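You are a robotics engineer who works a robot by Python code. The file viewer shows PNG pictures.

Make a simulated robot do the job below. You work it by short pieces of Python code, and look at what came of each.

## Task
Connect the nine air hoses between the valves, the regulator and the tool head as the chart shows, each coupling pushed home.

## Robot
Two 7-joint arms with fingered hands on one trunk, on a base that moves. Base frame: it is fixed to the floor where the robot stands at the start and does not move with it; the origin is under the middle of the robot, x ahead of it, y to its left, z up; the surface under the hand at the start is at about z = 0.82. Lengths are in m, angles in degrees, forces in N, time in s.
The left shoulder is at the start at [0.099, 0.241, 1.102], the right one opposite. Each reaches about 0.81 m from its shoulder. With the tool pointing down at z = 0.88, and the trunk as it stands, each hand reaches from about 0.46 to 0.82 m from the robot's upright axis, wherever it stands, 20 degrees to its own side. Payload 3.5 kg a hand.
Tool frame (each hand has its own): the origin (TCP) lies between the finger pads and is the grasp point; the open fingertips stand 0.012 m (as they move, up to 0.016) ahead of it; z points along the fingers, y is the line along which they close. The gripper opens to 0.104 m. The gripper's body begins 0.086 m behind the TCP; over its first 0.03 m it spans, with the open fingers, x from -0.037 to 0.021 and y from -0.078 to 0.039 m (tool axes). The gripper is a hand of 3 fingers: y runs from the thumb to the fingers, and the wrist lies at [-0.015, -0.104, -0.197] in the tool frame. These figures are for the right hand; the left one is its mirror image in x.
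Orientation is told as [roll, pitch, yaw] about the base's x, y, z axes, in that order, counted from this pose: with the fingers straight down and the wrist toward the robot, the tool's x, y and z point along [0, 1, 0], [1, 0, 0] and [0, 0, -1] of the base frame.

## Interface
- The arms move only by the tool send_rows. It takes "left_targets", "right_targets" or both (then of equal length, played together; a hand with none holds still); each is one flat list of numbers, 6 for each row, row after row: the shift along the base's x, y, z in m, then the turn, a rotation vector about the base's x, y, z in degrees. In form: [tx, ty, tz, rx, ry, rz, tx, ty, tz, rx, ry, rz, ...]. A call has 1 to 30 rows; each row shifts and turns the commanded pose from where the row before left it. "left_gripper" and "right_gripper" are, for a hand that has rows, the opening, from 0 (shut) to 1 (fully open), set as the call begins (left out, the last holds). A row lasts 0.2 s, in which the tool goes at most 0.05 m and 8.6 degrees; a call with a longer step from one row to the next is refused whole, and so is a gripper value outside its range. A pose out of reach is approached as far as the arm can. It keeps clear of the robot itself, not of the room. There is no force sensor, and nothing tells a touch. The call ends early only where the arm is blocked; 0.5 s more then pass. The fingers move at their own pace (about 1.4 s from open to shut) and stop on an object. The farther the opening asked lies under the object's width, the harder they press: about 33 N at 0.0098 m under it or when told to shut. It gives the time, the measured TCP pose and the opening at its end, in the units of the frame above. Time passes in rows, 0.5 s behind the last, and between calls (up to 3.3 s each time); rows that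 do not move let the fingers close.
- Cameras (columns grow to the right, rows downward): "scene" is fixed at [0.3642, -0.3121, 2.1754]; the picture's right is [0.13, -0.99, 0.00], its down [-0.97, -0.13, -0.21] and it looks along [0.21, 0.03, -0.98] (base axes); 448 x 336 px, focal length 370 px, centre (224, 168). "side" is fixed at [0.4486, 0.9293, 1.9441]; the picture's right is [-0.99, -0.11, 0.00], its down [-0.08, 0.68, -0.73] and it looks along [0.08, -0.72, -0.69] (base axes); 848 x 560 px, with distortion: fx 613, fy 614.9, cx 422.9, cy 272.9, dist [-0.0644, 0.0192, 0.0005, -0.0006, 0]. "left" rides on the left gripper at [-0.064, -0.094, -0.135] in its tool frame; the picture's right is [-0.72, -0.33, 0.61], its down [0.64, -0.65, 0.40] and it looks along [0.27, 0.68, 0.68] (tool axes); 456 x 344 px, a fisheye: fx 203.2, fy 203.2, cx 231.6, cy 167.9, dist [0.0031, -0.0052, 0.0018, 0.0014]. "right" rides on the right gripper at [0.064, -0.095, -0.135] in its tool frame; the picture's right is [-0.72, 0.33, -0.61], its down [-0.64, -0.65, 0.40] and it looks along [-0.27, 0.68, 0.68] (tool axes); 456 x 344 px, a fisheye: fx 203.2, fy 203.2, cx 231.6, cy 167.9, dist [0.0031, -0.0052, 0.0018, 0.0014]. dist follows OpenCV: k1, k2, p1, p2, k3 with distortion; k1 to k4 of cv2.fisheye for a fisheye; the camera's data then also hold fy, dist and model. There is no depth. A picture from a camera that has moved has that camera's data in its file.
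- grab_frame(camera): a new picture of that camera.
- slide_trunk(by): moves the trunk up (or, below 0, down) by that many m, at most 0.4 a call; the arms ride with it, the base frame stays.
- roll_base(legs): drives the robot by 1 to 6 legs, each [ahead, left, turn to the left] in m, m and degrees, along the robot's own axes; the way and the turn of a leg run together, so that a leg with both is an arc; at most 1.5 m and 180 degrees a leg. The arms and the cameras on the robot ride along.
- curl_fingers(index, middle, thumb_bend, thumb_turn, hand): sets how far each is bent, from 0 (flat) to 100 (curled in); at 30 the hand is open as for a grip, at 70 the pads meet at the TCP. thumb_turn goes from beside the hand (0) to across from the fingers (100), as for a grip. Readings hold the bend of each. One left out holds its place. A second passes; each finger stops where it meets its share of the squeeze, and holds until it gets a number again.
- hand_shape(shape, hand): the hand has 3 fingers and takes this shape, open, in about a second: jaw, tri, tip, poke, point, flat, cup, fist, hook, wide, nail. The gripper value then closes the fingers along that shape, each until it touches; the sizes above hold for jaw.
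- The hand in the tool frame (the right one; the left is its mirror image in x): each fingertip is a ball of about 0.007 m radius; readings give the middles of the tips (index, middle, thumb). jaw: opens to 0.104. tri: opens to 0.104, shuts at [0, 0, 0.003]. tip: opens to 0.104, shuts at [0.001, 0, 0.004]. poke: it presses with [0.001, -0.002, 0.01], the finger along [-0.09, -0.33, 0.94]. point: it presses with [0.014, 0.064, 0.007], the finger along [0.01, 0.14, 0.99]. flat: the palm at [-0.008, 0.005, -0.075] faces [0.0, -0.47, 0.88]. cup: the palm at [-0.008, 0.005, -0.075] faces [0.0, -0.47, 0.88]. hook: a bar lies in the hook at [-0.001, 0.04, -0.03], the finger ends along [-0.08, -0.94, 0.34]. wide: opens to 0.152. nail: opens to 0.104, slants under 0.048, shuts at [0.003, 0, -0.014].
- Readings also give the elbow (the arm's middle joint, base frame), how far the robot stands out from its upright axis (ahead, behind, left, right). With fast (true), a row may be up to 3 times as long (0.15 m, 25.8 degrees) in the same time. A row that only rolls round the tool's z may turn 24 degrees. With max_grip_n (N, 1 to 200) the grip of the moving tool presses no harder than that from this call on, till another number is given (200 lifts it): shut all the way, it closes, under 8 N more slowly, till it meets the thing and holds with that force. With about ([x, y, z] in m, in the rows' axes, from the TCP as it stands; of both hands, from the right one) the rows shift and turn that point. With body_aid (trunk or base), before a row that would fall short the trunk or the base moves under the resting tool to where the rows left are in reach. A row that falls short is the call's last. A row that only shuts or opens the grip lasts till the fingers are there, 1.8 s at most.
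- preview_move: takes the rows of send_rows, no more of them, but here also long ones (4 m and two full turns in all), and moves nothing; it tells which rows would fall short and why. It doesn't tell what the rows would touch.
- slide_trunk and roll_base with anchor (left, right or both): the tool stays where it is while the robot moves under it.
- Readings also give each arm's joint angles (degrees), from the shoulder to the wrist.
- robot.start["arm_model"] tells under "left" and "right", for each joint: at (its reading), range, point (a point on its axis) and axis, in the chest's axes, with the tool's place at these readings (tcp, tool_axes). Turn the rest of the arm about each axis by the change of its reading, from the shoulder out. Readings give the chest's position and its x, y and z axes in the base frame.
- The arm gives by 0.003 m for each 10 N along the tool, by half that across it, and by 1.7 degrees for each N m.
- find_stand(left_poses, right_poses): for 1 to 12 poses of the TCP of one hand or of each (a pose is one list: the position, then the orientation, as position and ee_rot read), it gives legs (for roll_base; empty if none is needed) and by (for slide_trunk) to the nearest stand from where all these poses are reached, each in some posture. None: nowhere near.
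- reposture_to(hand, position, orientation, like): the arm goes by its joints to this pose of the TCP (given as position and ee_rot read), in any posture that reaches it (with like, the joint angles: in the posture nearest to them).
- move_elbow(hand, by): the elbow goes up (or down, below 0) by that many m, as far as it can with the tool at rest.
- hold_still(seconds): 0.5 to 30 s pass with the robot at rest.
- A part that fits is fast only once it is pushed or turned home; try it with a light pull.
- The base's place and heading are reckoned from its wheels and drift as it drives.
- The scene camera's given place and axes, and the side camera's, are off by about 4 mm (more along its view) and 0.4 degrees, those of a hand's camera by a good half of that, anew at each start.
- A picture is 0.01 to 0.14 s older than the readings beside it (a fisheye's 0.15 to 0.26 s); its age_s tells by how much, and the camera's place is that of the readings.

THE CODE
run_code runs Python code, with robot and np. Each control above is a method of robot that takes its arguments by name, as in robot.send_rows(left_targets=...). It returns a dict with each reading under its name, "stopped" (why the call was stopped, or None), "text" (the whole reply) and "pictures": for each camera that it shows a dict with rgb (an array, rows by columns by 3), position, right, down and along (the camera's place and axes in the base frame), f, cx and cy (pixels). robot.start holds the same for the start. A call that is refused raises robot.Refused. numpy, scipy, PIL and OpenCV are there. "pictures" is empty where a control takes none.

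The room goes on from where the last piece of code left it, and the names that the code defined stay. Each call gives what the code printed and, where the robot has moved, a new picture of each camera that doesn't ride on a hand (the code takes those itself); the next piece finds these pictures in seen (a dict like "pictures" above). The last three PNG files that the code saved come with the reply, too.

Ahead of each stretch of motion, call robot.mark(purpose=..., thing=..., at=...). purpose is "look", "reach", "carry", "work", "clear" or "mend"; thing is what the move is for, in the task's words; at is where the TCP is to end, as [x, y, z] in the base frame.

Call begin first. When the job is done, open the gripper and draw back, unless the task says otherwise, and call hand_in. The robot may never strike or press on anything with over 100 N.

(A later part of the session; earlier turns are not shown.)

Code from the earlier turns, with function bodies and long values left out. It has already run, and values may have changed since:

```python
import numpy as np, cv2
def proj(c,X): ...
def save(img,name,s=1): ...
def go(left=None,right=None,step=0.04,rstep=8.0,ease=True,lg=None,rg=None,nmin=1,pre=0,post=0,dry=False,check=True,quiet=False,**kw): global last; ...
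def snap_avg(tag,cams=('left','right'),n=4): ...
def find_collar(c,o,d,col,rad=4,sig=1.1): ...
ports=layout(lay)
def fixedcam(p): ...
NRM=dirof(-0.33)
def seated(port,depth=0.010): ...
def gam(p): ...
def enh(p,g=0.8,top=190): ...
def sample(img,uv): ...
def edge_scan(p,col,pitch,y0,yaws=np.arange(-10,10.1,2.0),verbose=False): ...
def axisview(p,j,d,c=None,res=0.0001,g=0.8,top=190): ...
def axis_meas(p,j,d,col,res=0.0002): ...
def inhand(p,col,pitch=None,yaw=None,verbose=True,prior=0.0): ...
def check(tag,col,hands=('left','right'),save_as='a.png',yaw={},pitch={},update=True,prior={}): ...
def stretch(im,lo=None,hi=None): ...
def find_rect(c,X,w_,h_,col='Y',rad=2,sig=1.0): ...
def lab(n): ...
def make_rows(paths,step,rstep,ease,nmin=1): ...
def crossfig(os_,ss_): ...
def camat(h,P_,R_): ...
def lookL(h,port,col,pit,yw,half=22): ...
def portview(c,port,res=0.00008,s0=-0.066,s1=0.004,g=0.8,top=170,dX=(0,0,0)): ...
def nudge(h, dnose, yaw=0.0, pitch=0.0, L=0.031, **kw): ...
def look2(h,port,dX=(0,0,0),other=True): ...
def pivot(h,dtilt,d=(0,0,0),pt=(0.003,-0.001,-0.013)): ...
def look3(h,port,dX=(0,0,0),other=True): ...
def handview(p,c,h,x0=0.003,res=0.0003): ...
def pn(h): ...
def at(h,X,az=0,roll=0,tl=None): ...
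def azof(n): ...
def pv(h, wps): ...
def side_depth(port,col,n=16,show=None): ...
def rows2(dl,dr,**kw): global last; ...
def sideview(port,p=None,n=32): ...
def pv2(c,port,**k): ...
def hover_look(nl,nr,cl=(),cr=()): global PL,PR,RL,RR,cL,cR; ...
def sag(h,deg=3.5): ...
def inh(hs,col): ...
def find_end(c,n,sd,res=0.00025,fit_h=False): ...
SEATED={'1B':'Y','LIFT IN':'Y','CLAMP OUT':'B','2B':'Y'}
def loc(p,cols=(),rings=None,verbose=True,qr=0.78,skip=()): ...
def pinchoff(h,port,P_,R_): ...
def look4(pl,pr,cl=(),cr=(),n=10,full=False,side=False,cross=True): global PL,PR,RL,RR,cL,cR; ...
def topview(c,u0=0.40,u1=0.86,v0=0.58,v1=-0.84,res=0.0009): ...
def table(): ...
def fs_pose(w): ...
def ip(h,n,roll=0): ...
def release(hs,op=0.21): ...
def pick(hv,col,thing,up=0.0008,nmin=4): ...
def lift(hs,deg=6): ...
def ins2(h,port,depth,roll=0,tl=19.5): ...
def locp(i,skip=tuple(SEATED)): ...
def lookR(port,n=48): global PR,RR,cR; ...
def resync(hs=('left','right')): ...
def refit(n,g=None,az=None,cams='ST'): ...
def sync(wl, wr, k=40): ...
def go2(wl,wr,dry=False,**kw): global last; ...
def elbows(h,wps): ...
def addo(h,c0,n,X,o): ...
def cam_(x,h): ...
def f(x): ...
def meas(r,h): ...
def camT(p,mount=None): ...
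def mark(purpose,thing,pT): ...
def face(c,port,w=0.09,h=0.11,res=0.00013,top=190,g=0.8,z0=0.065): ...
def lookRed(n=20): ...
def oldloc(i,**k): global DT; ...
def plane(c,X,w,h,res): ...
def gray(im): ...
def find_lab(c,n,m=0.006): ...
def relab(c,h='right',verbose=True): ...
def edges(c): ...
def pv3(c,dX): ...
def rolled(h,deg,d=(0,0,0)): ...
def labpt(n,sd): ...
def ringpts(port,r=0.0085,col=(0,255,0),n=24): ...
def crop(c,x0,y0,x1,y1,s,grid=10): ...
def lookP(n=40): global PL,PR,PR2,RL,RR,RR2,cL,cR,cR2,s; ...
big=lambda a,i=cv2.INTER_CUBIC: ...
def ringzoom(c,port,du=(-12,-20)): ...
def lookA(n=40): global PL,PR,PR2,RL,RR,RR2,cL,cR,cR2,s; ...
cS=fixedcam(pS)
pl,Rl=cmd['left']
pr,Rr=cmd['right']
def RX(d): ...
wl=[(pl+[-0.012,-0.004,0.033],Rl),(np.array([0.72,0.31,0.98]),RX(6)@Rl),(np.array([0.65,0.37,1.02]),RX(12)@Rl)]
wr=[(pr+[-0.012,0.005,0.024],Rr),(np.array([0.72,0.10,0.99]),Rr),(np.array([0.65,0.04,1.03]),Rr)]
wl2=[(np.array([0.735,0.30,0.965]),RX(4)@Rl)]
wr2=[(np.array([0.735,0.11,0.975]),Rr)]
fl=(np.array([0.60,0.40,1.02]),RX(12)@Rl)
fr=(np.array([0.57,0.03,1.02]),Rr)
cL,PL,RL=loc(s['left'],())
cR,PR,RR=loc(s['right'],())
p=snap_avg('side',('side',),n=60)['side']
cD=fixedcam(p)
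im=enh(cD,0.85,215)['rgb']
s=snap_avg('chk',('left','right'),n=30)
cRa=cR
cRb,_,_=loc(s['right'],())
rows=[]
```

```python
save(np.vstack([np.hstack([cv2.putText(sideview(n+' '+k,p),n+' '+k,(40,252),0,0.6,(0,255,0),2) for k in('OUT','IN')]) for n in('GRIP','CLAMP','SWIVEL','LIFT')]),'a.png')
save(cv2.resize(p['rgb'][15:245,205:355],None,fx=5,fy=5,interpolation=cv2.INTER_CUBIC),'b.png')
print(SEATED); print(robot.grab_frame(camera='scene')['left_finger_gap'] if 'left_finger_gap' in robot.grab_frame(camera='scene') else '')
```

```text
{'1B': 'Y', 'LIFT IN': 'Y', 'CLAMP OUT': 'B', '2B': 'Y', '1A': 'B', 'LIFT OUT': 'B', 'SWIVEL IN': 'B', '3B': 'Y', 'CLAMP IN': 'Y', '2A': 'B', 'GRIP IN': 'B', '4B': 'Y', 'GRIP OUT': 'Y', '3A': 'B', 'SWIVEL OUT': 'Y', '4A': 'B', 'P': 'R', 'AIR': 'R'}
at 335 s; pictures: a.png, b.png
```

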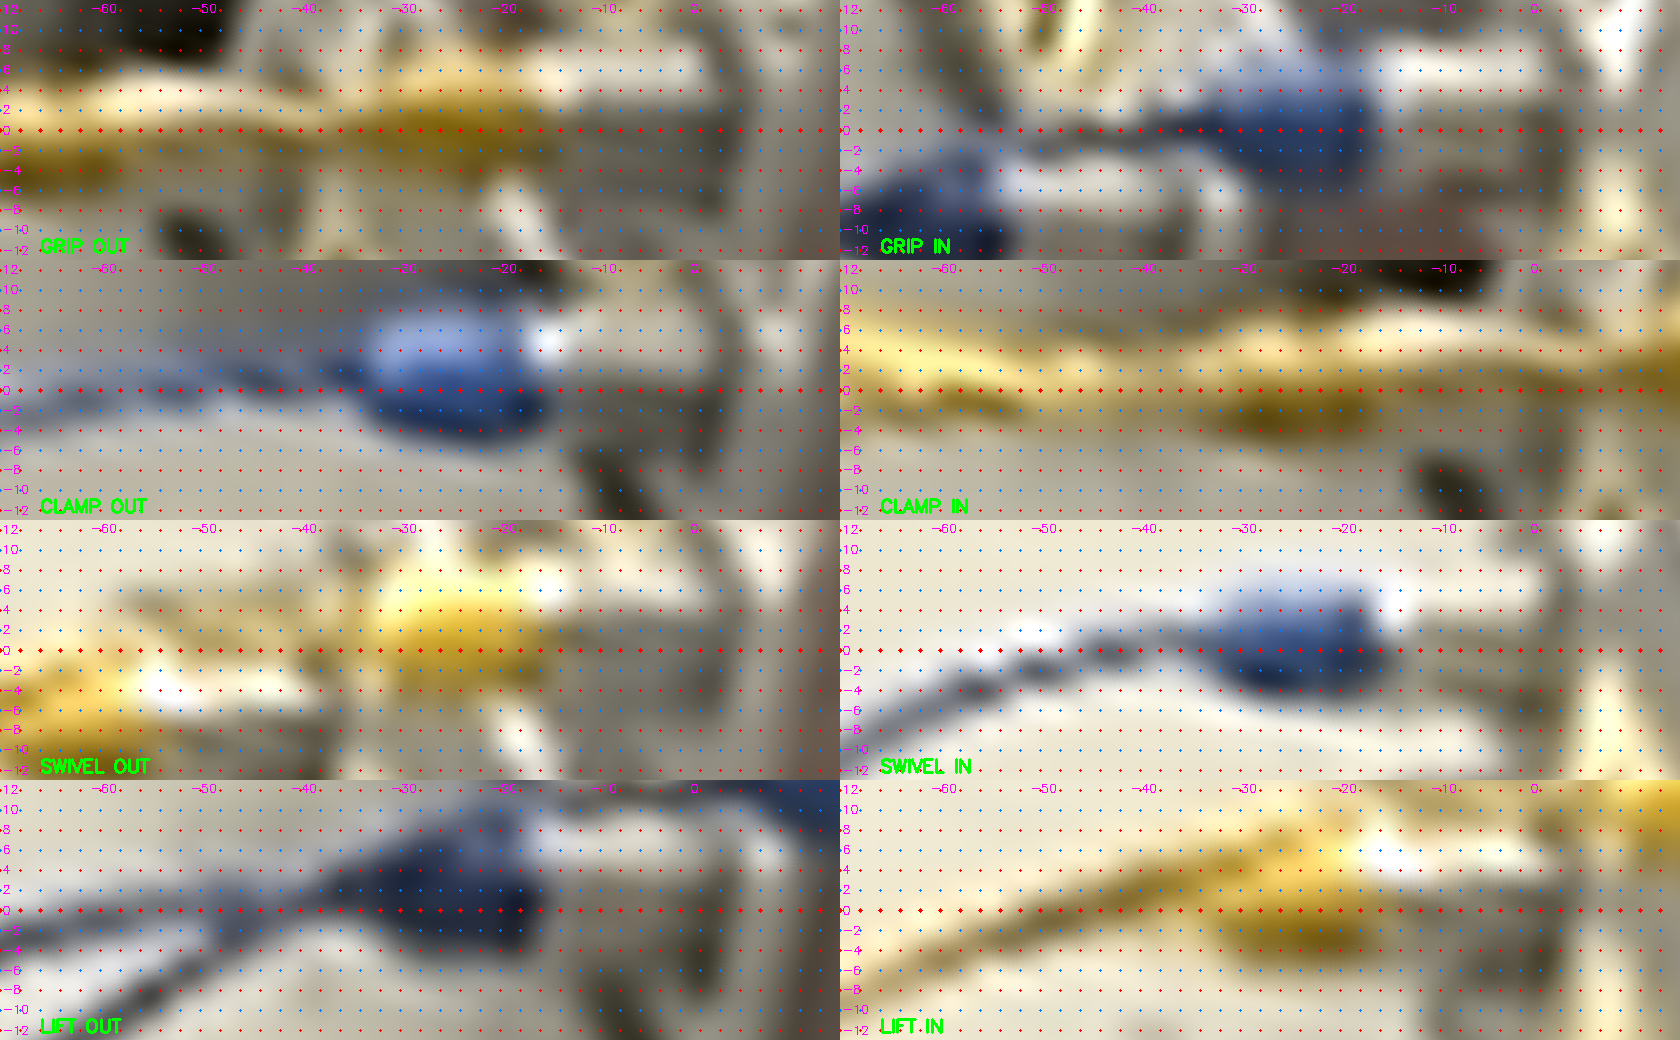

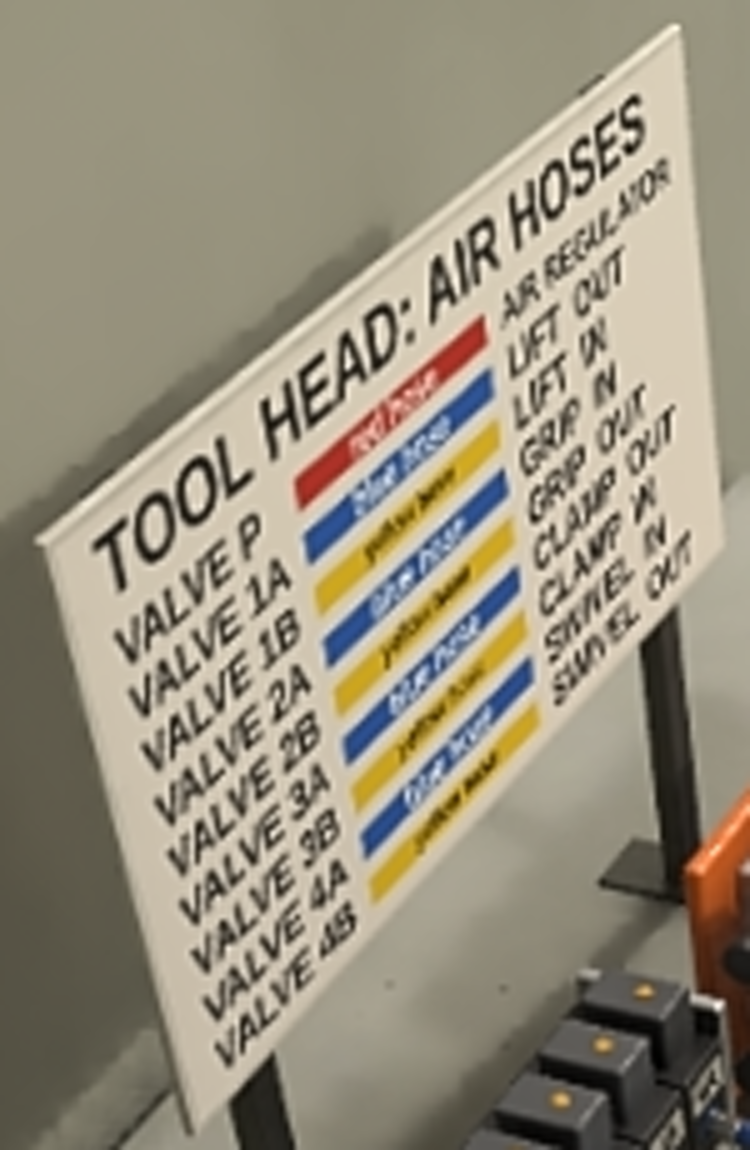

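```python
sc=snap_avg('sc',('scene',),n=80)['scene']
save(cv2.resize(sc['rgb'][112:245,148:345],None,fx=8,fy=8,interpolation=cv2.INTER_LANCZOS4),'a.png')
save(cv2.resize(enh(cD,0.9,215)['rgb'][140:340,315:490],None,fx=7,fy=7,interpolation=cv2.INTER_LANCZOS4),'b.png')
save(np.hstack([cv2.resize(enh(s['right'])['rgb'][180:344,20:260],None,fx=4.5,fy=4.5,interpolation=cv2.INTER_CUBIC)[:738],cv2.resize(enh(s['left'])['rgb'][45:168,155:265],None,fx=6,fy=6,interpolation=cv2.INTER_CUBIC)[:738]]),'c.png')
```

```text
at 339 s; pictures: a.png, b.png, c.png
```

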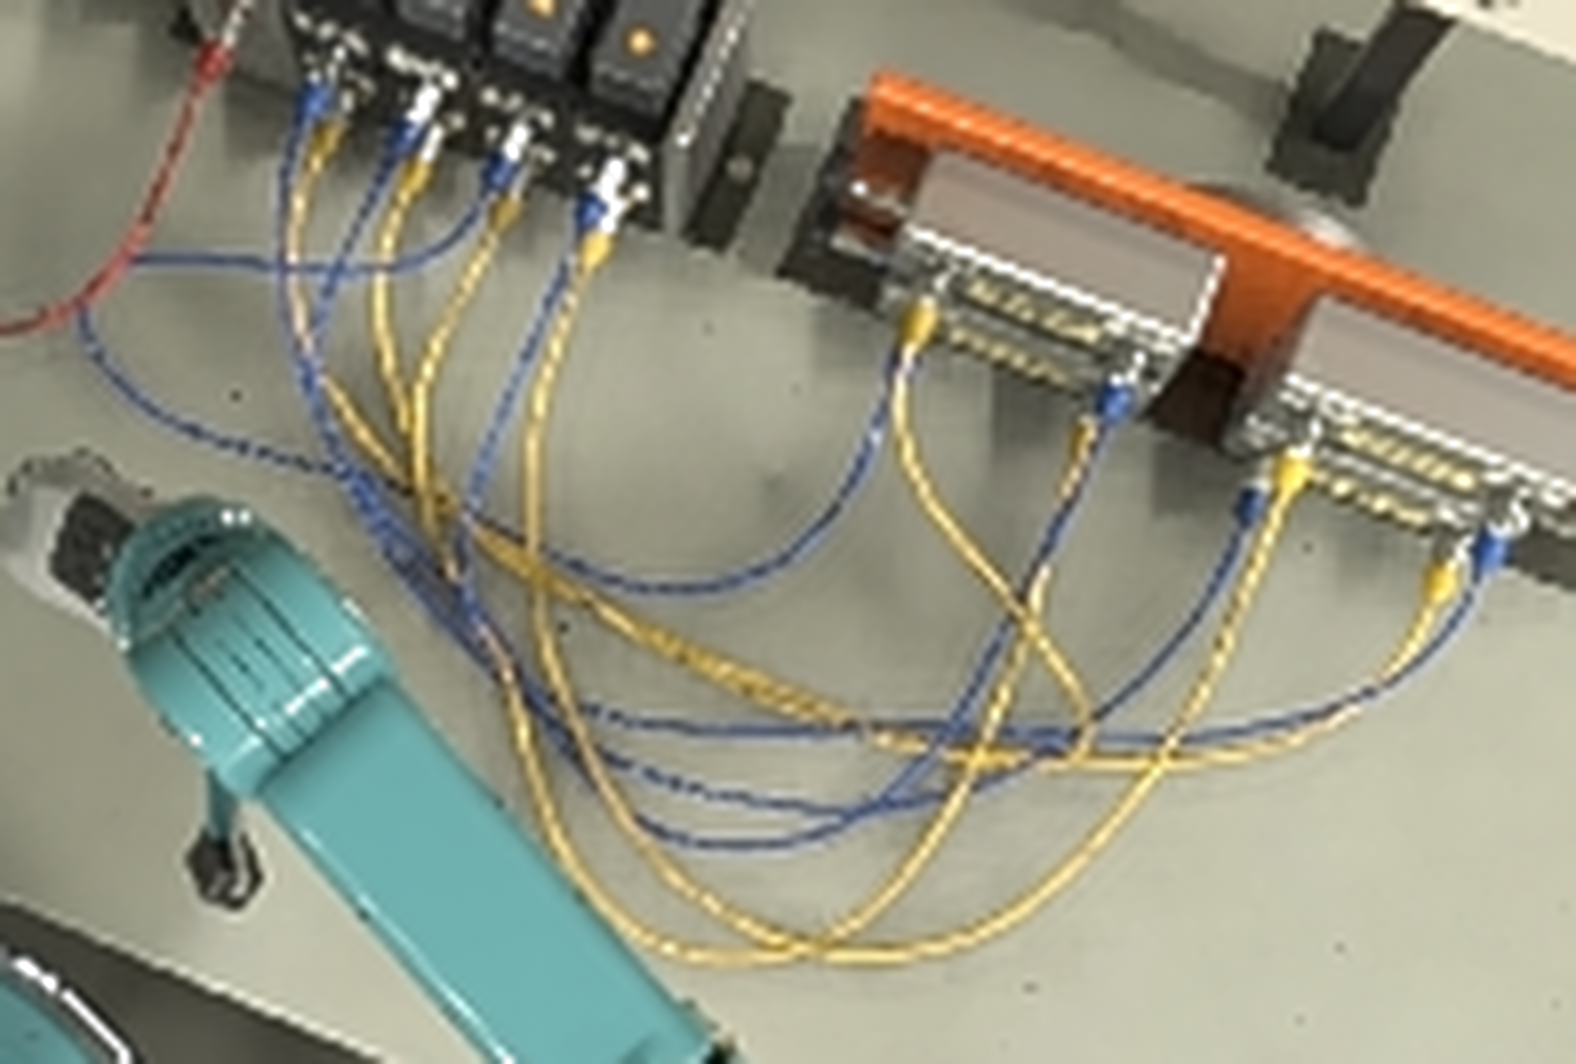

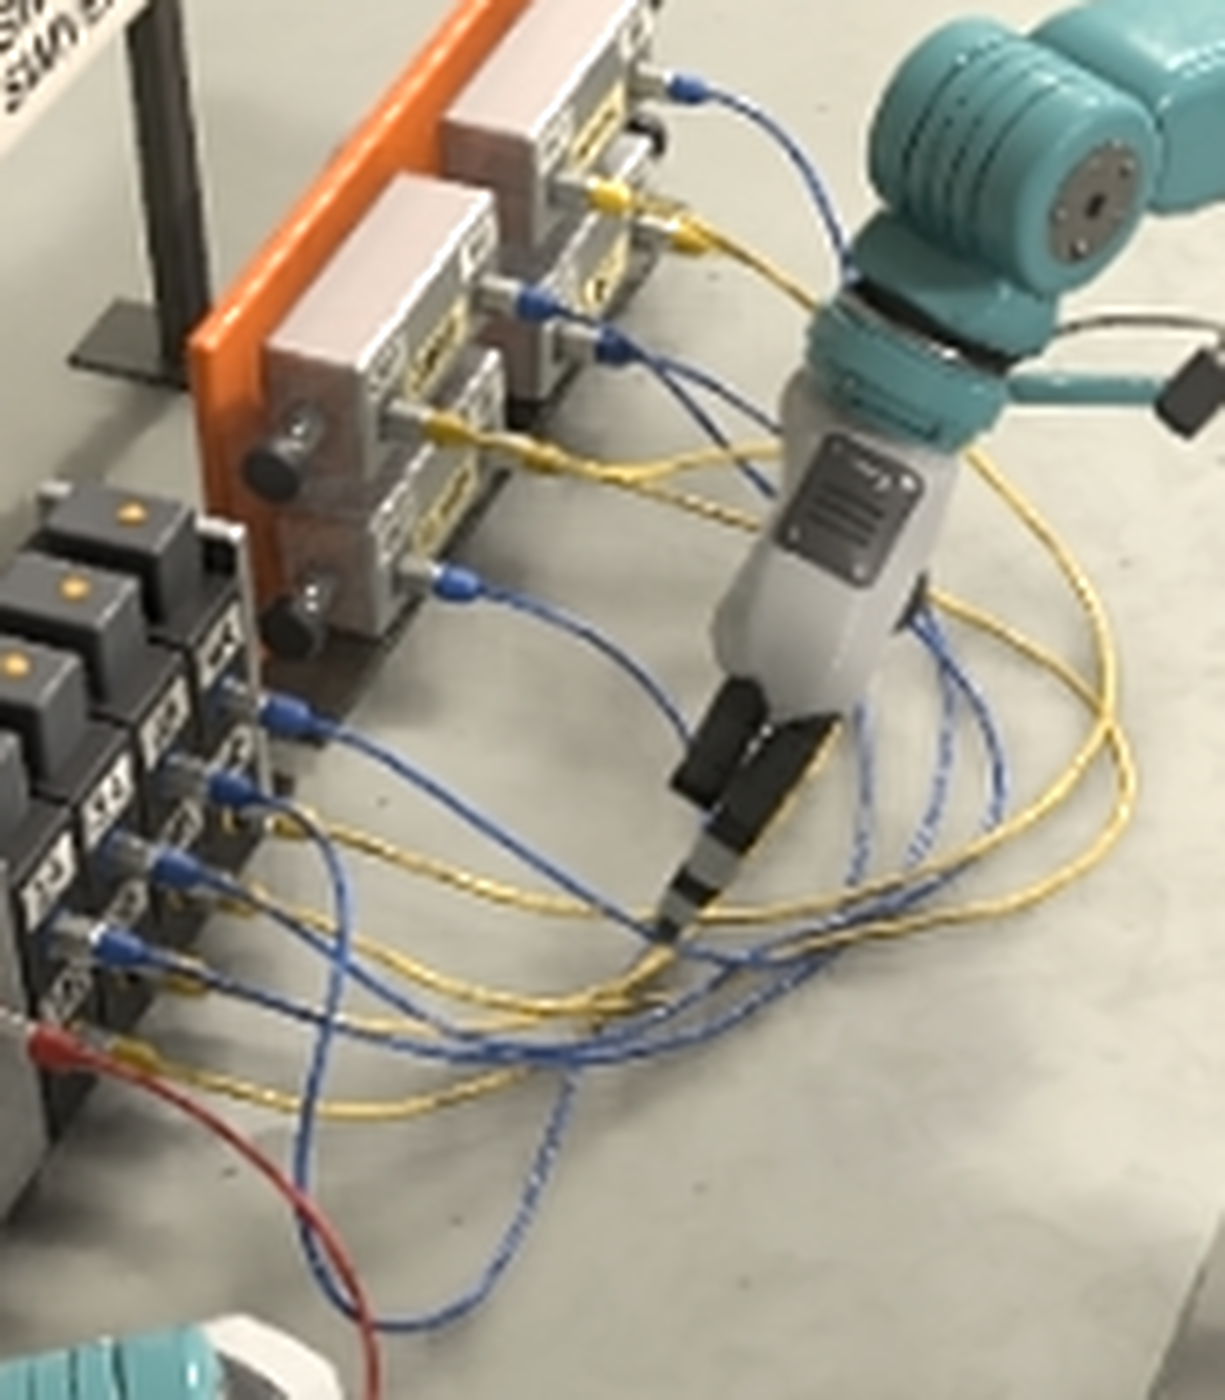

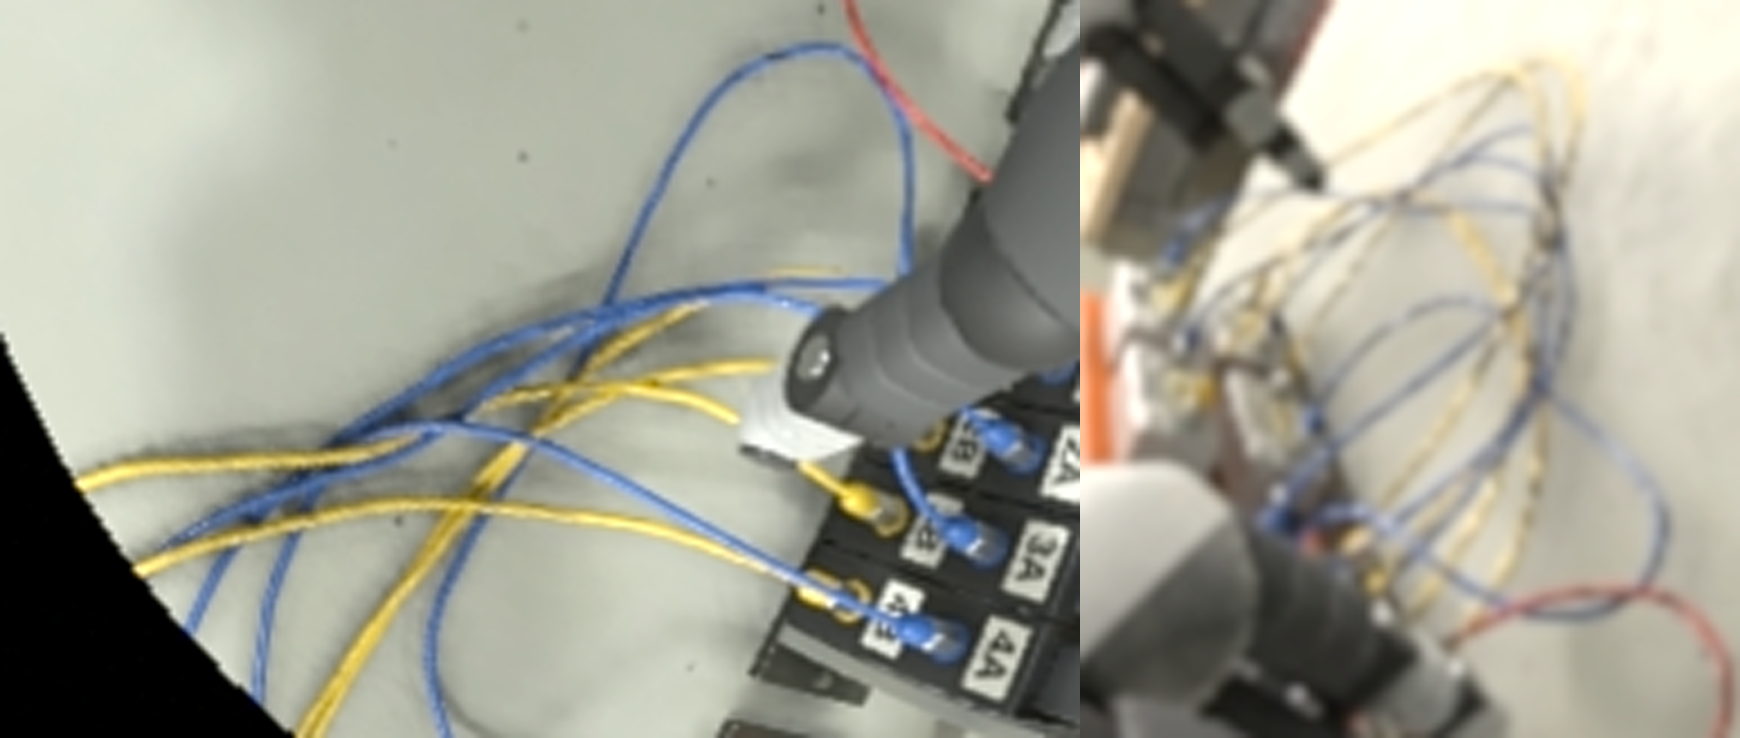

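Request:
hand_in()

```text
Handed in.
```

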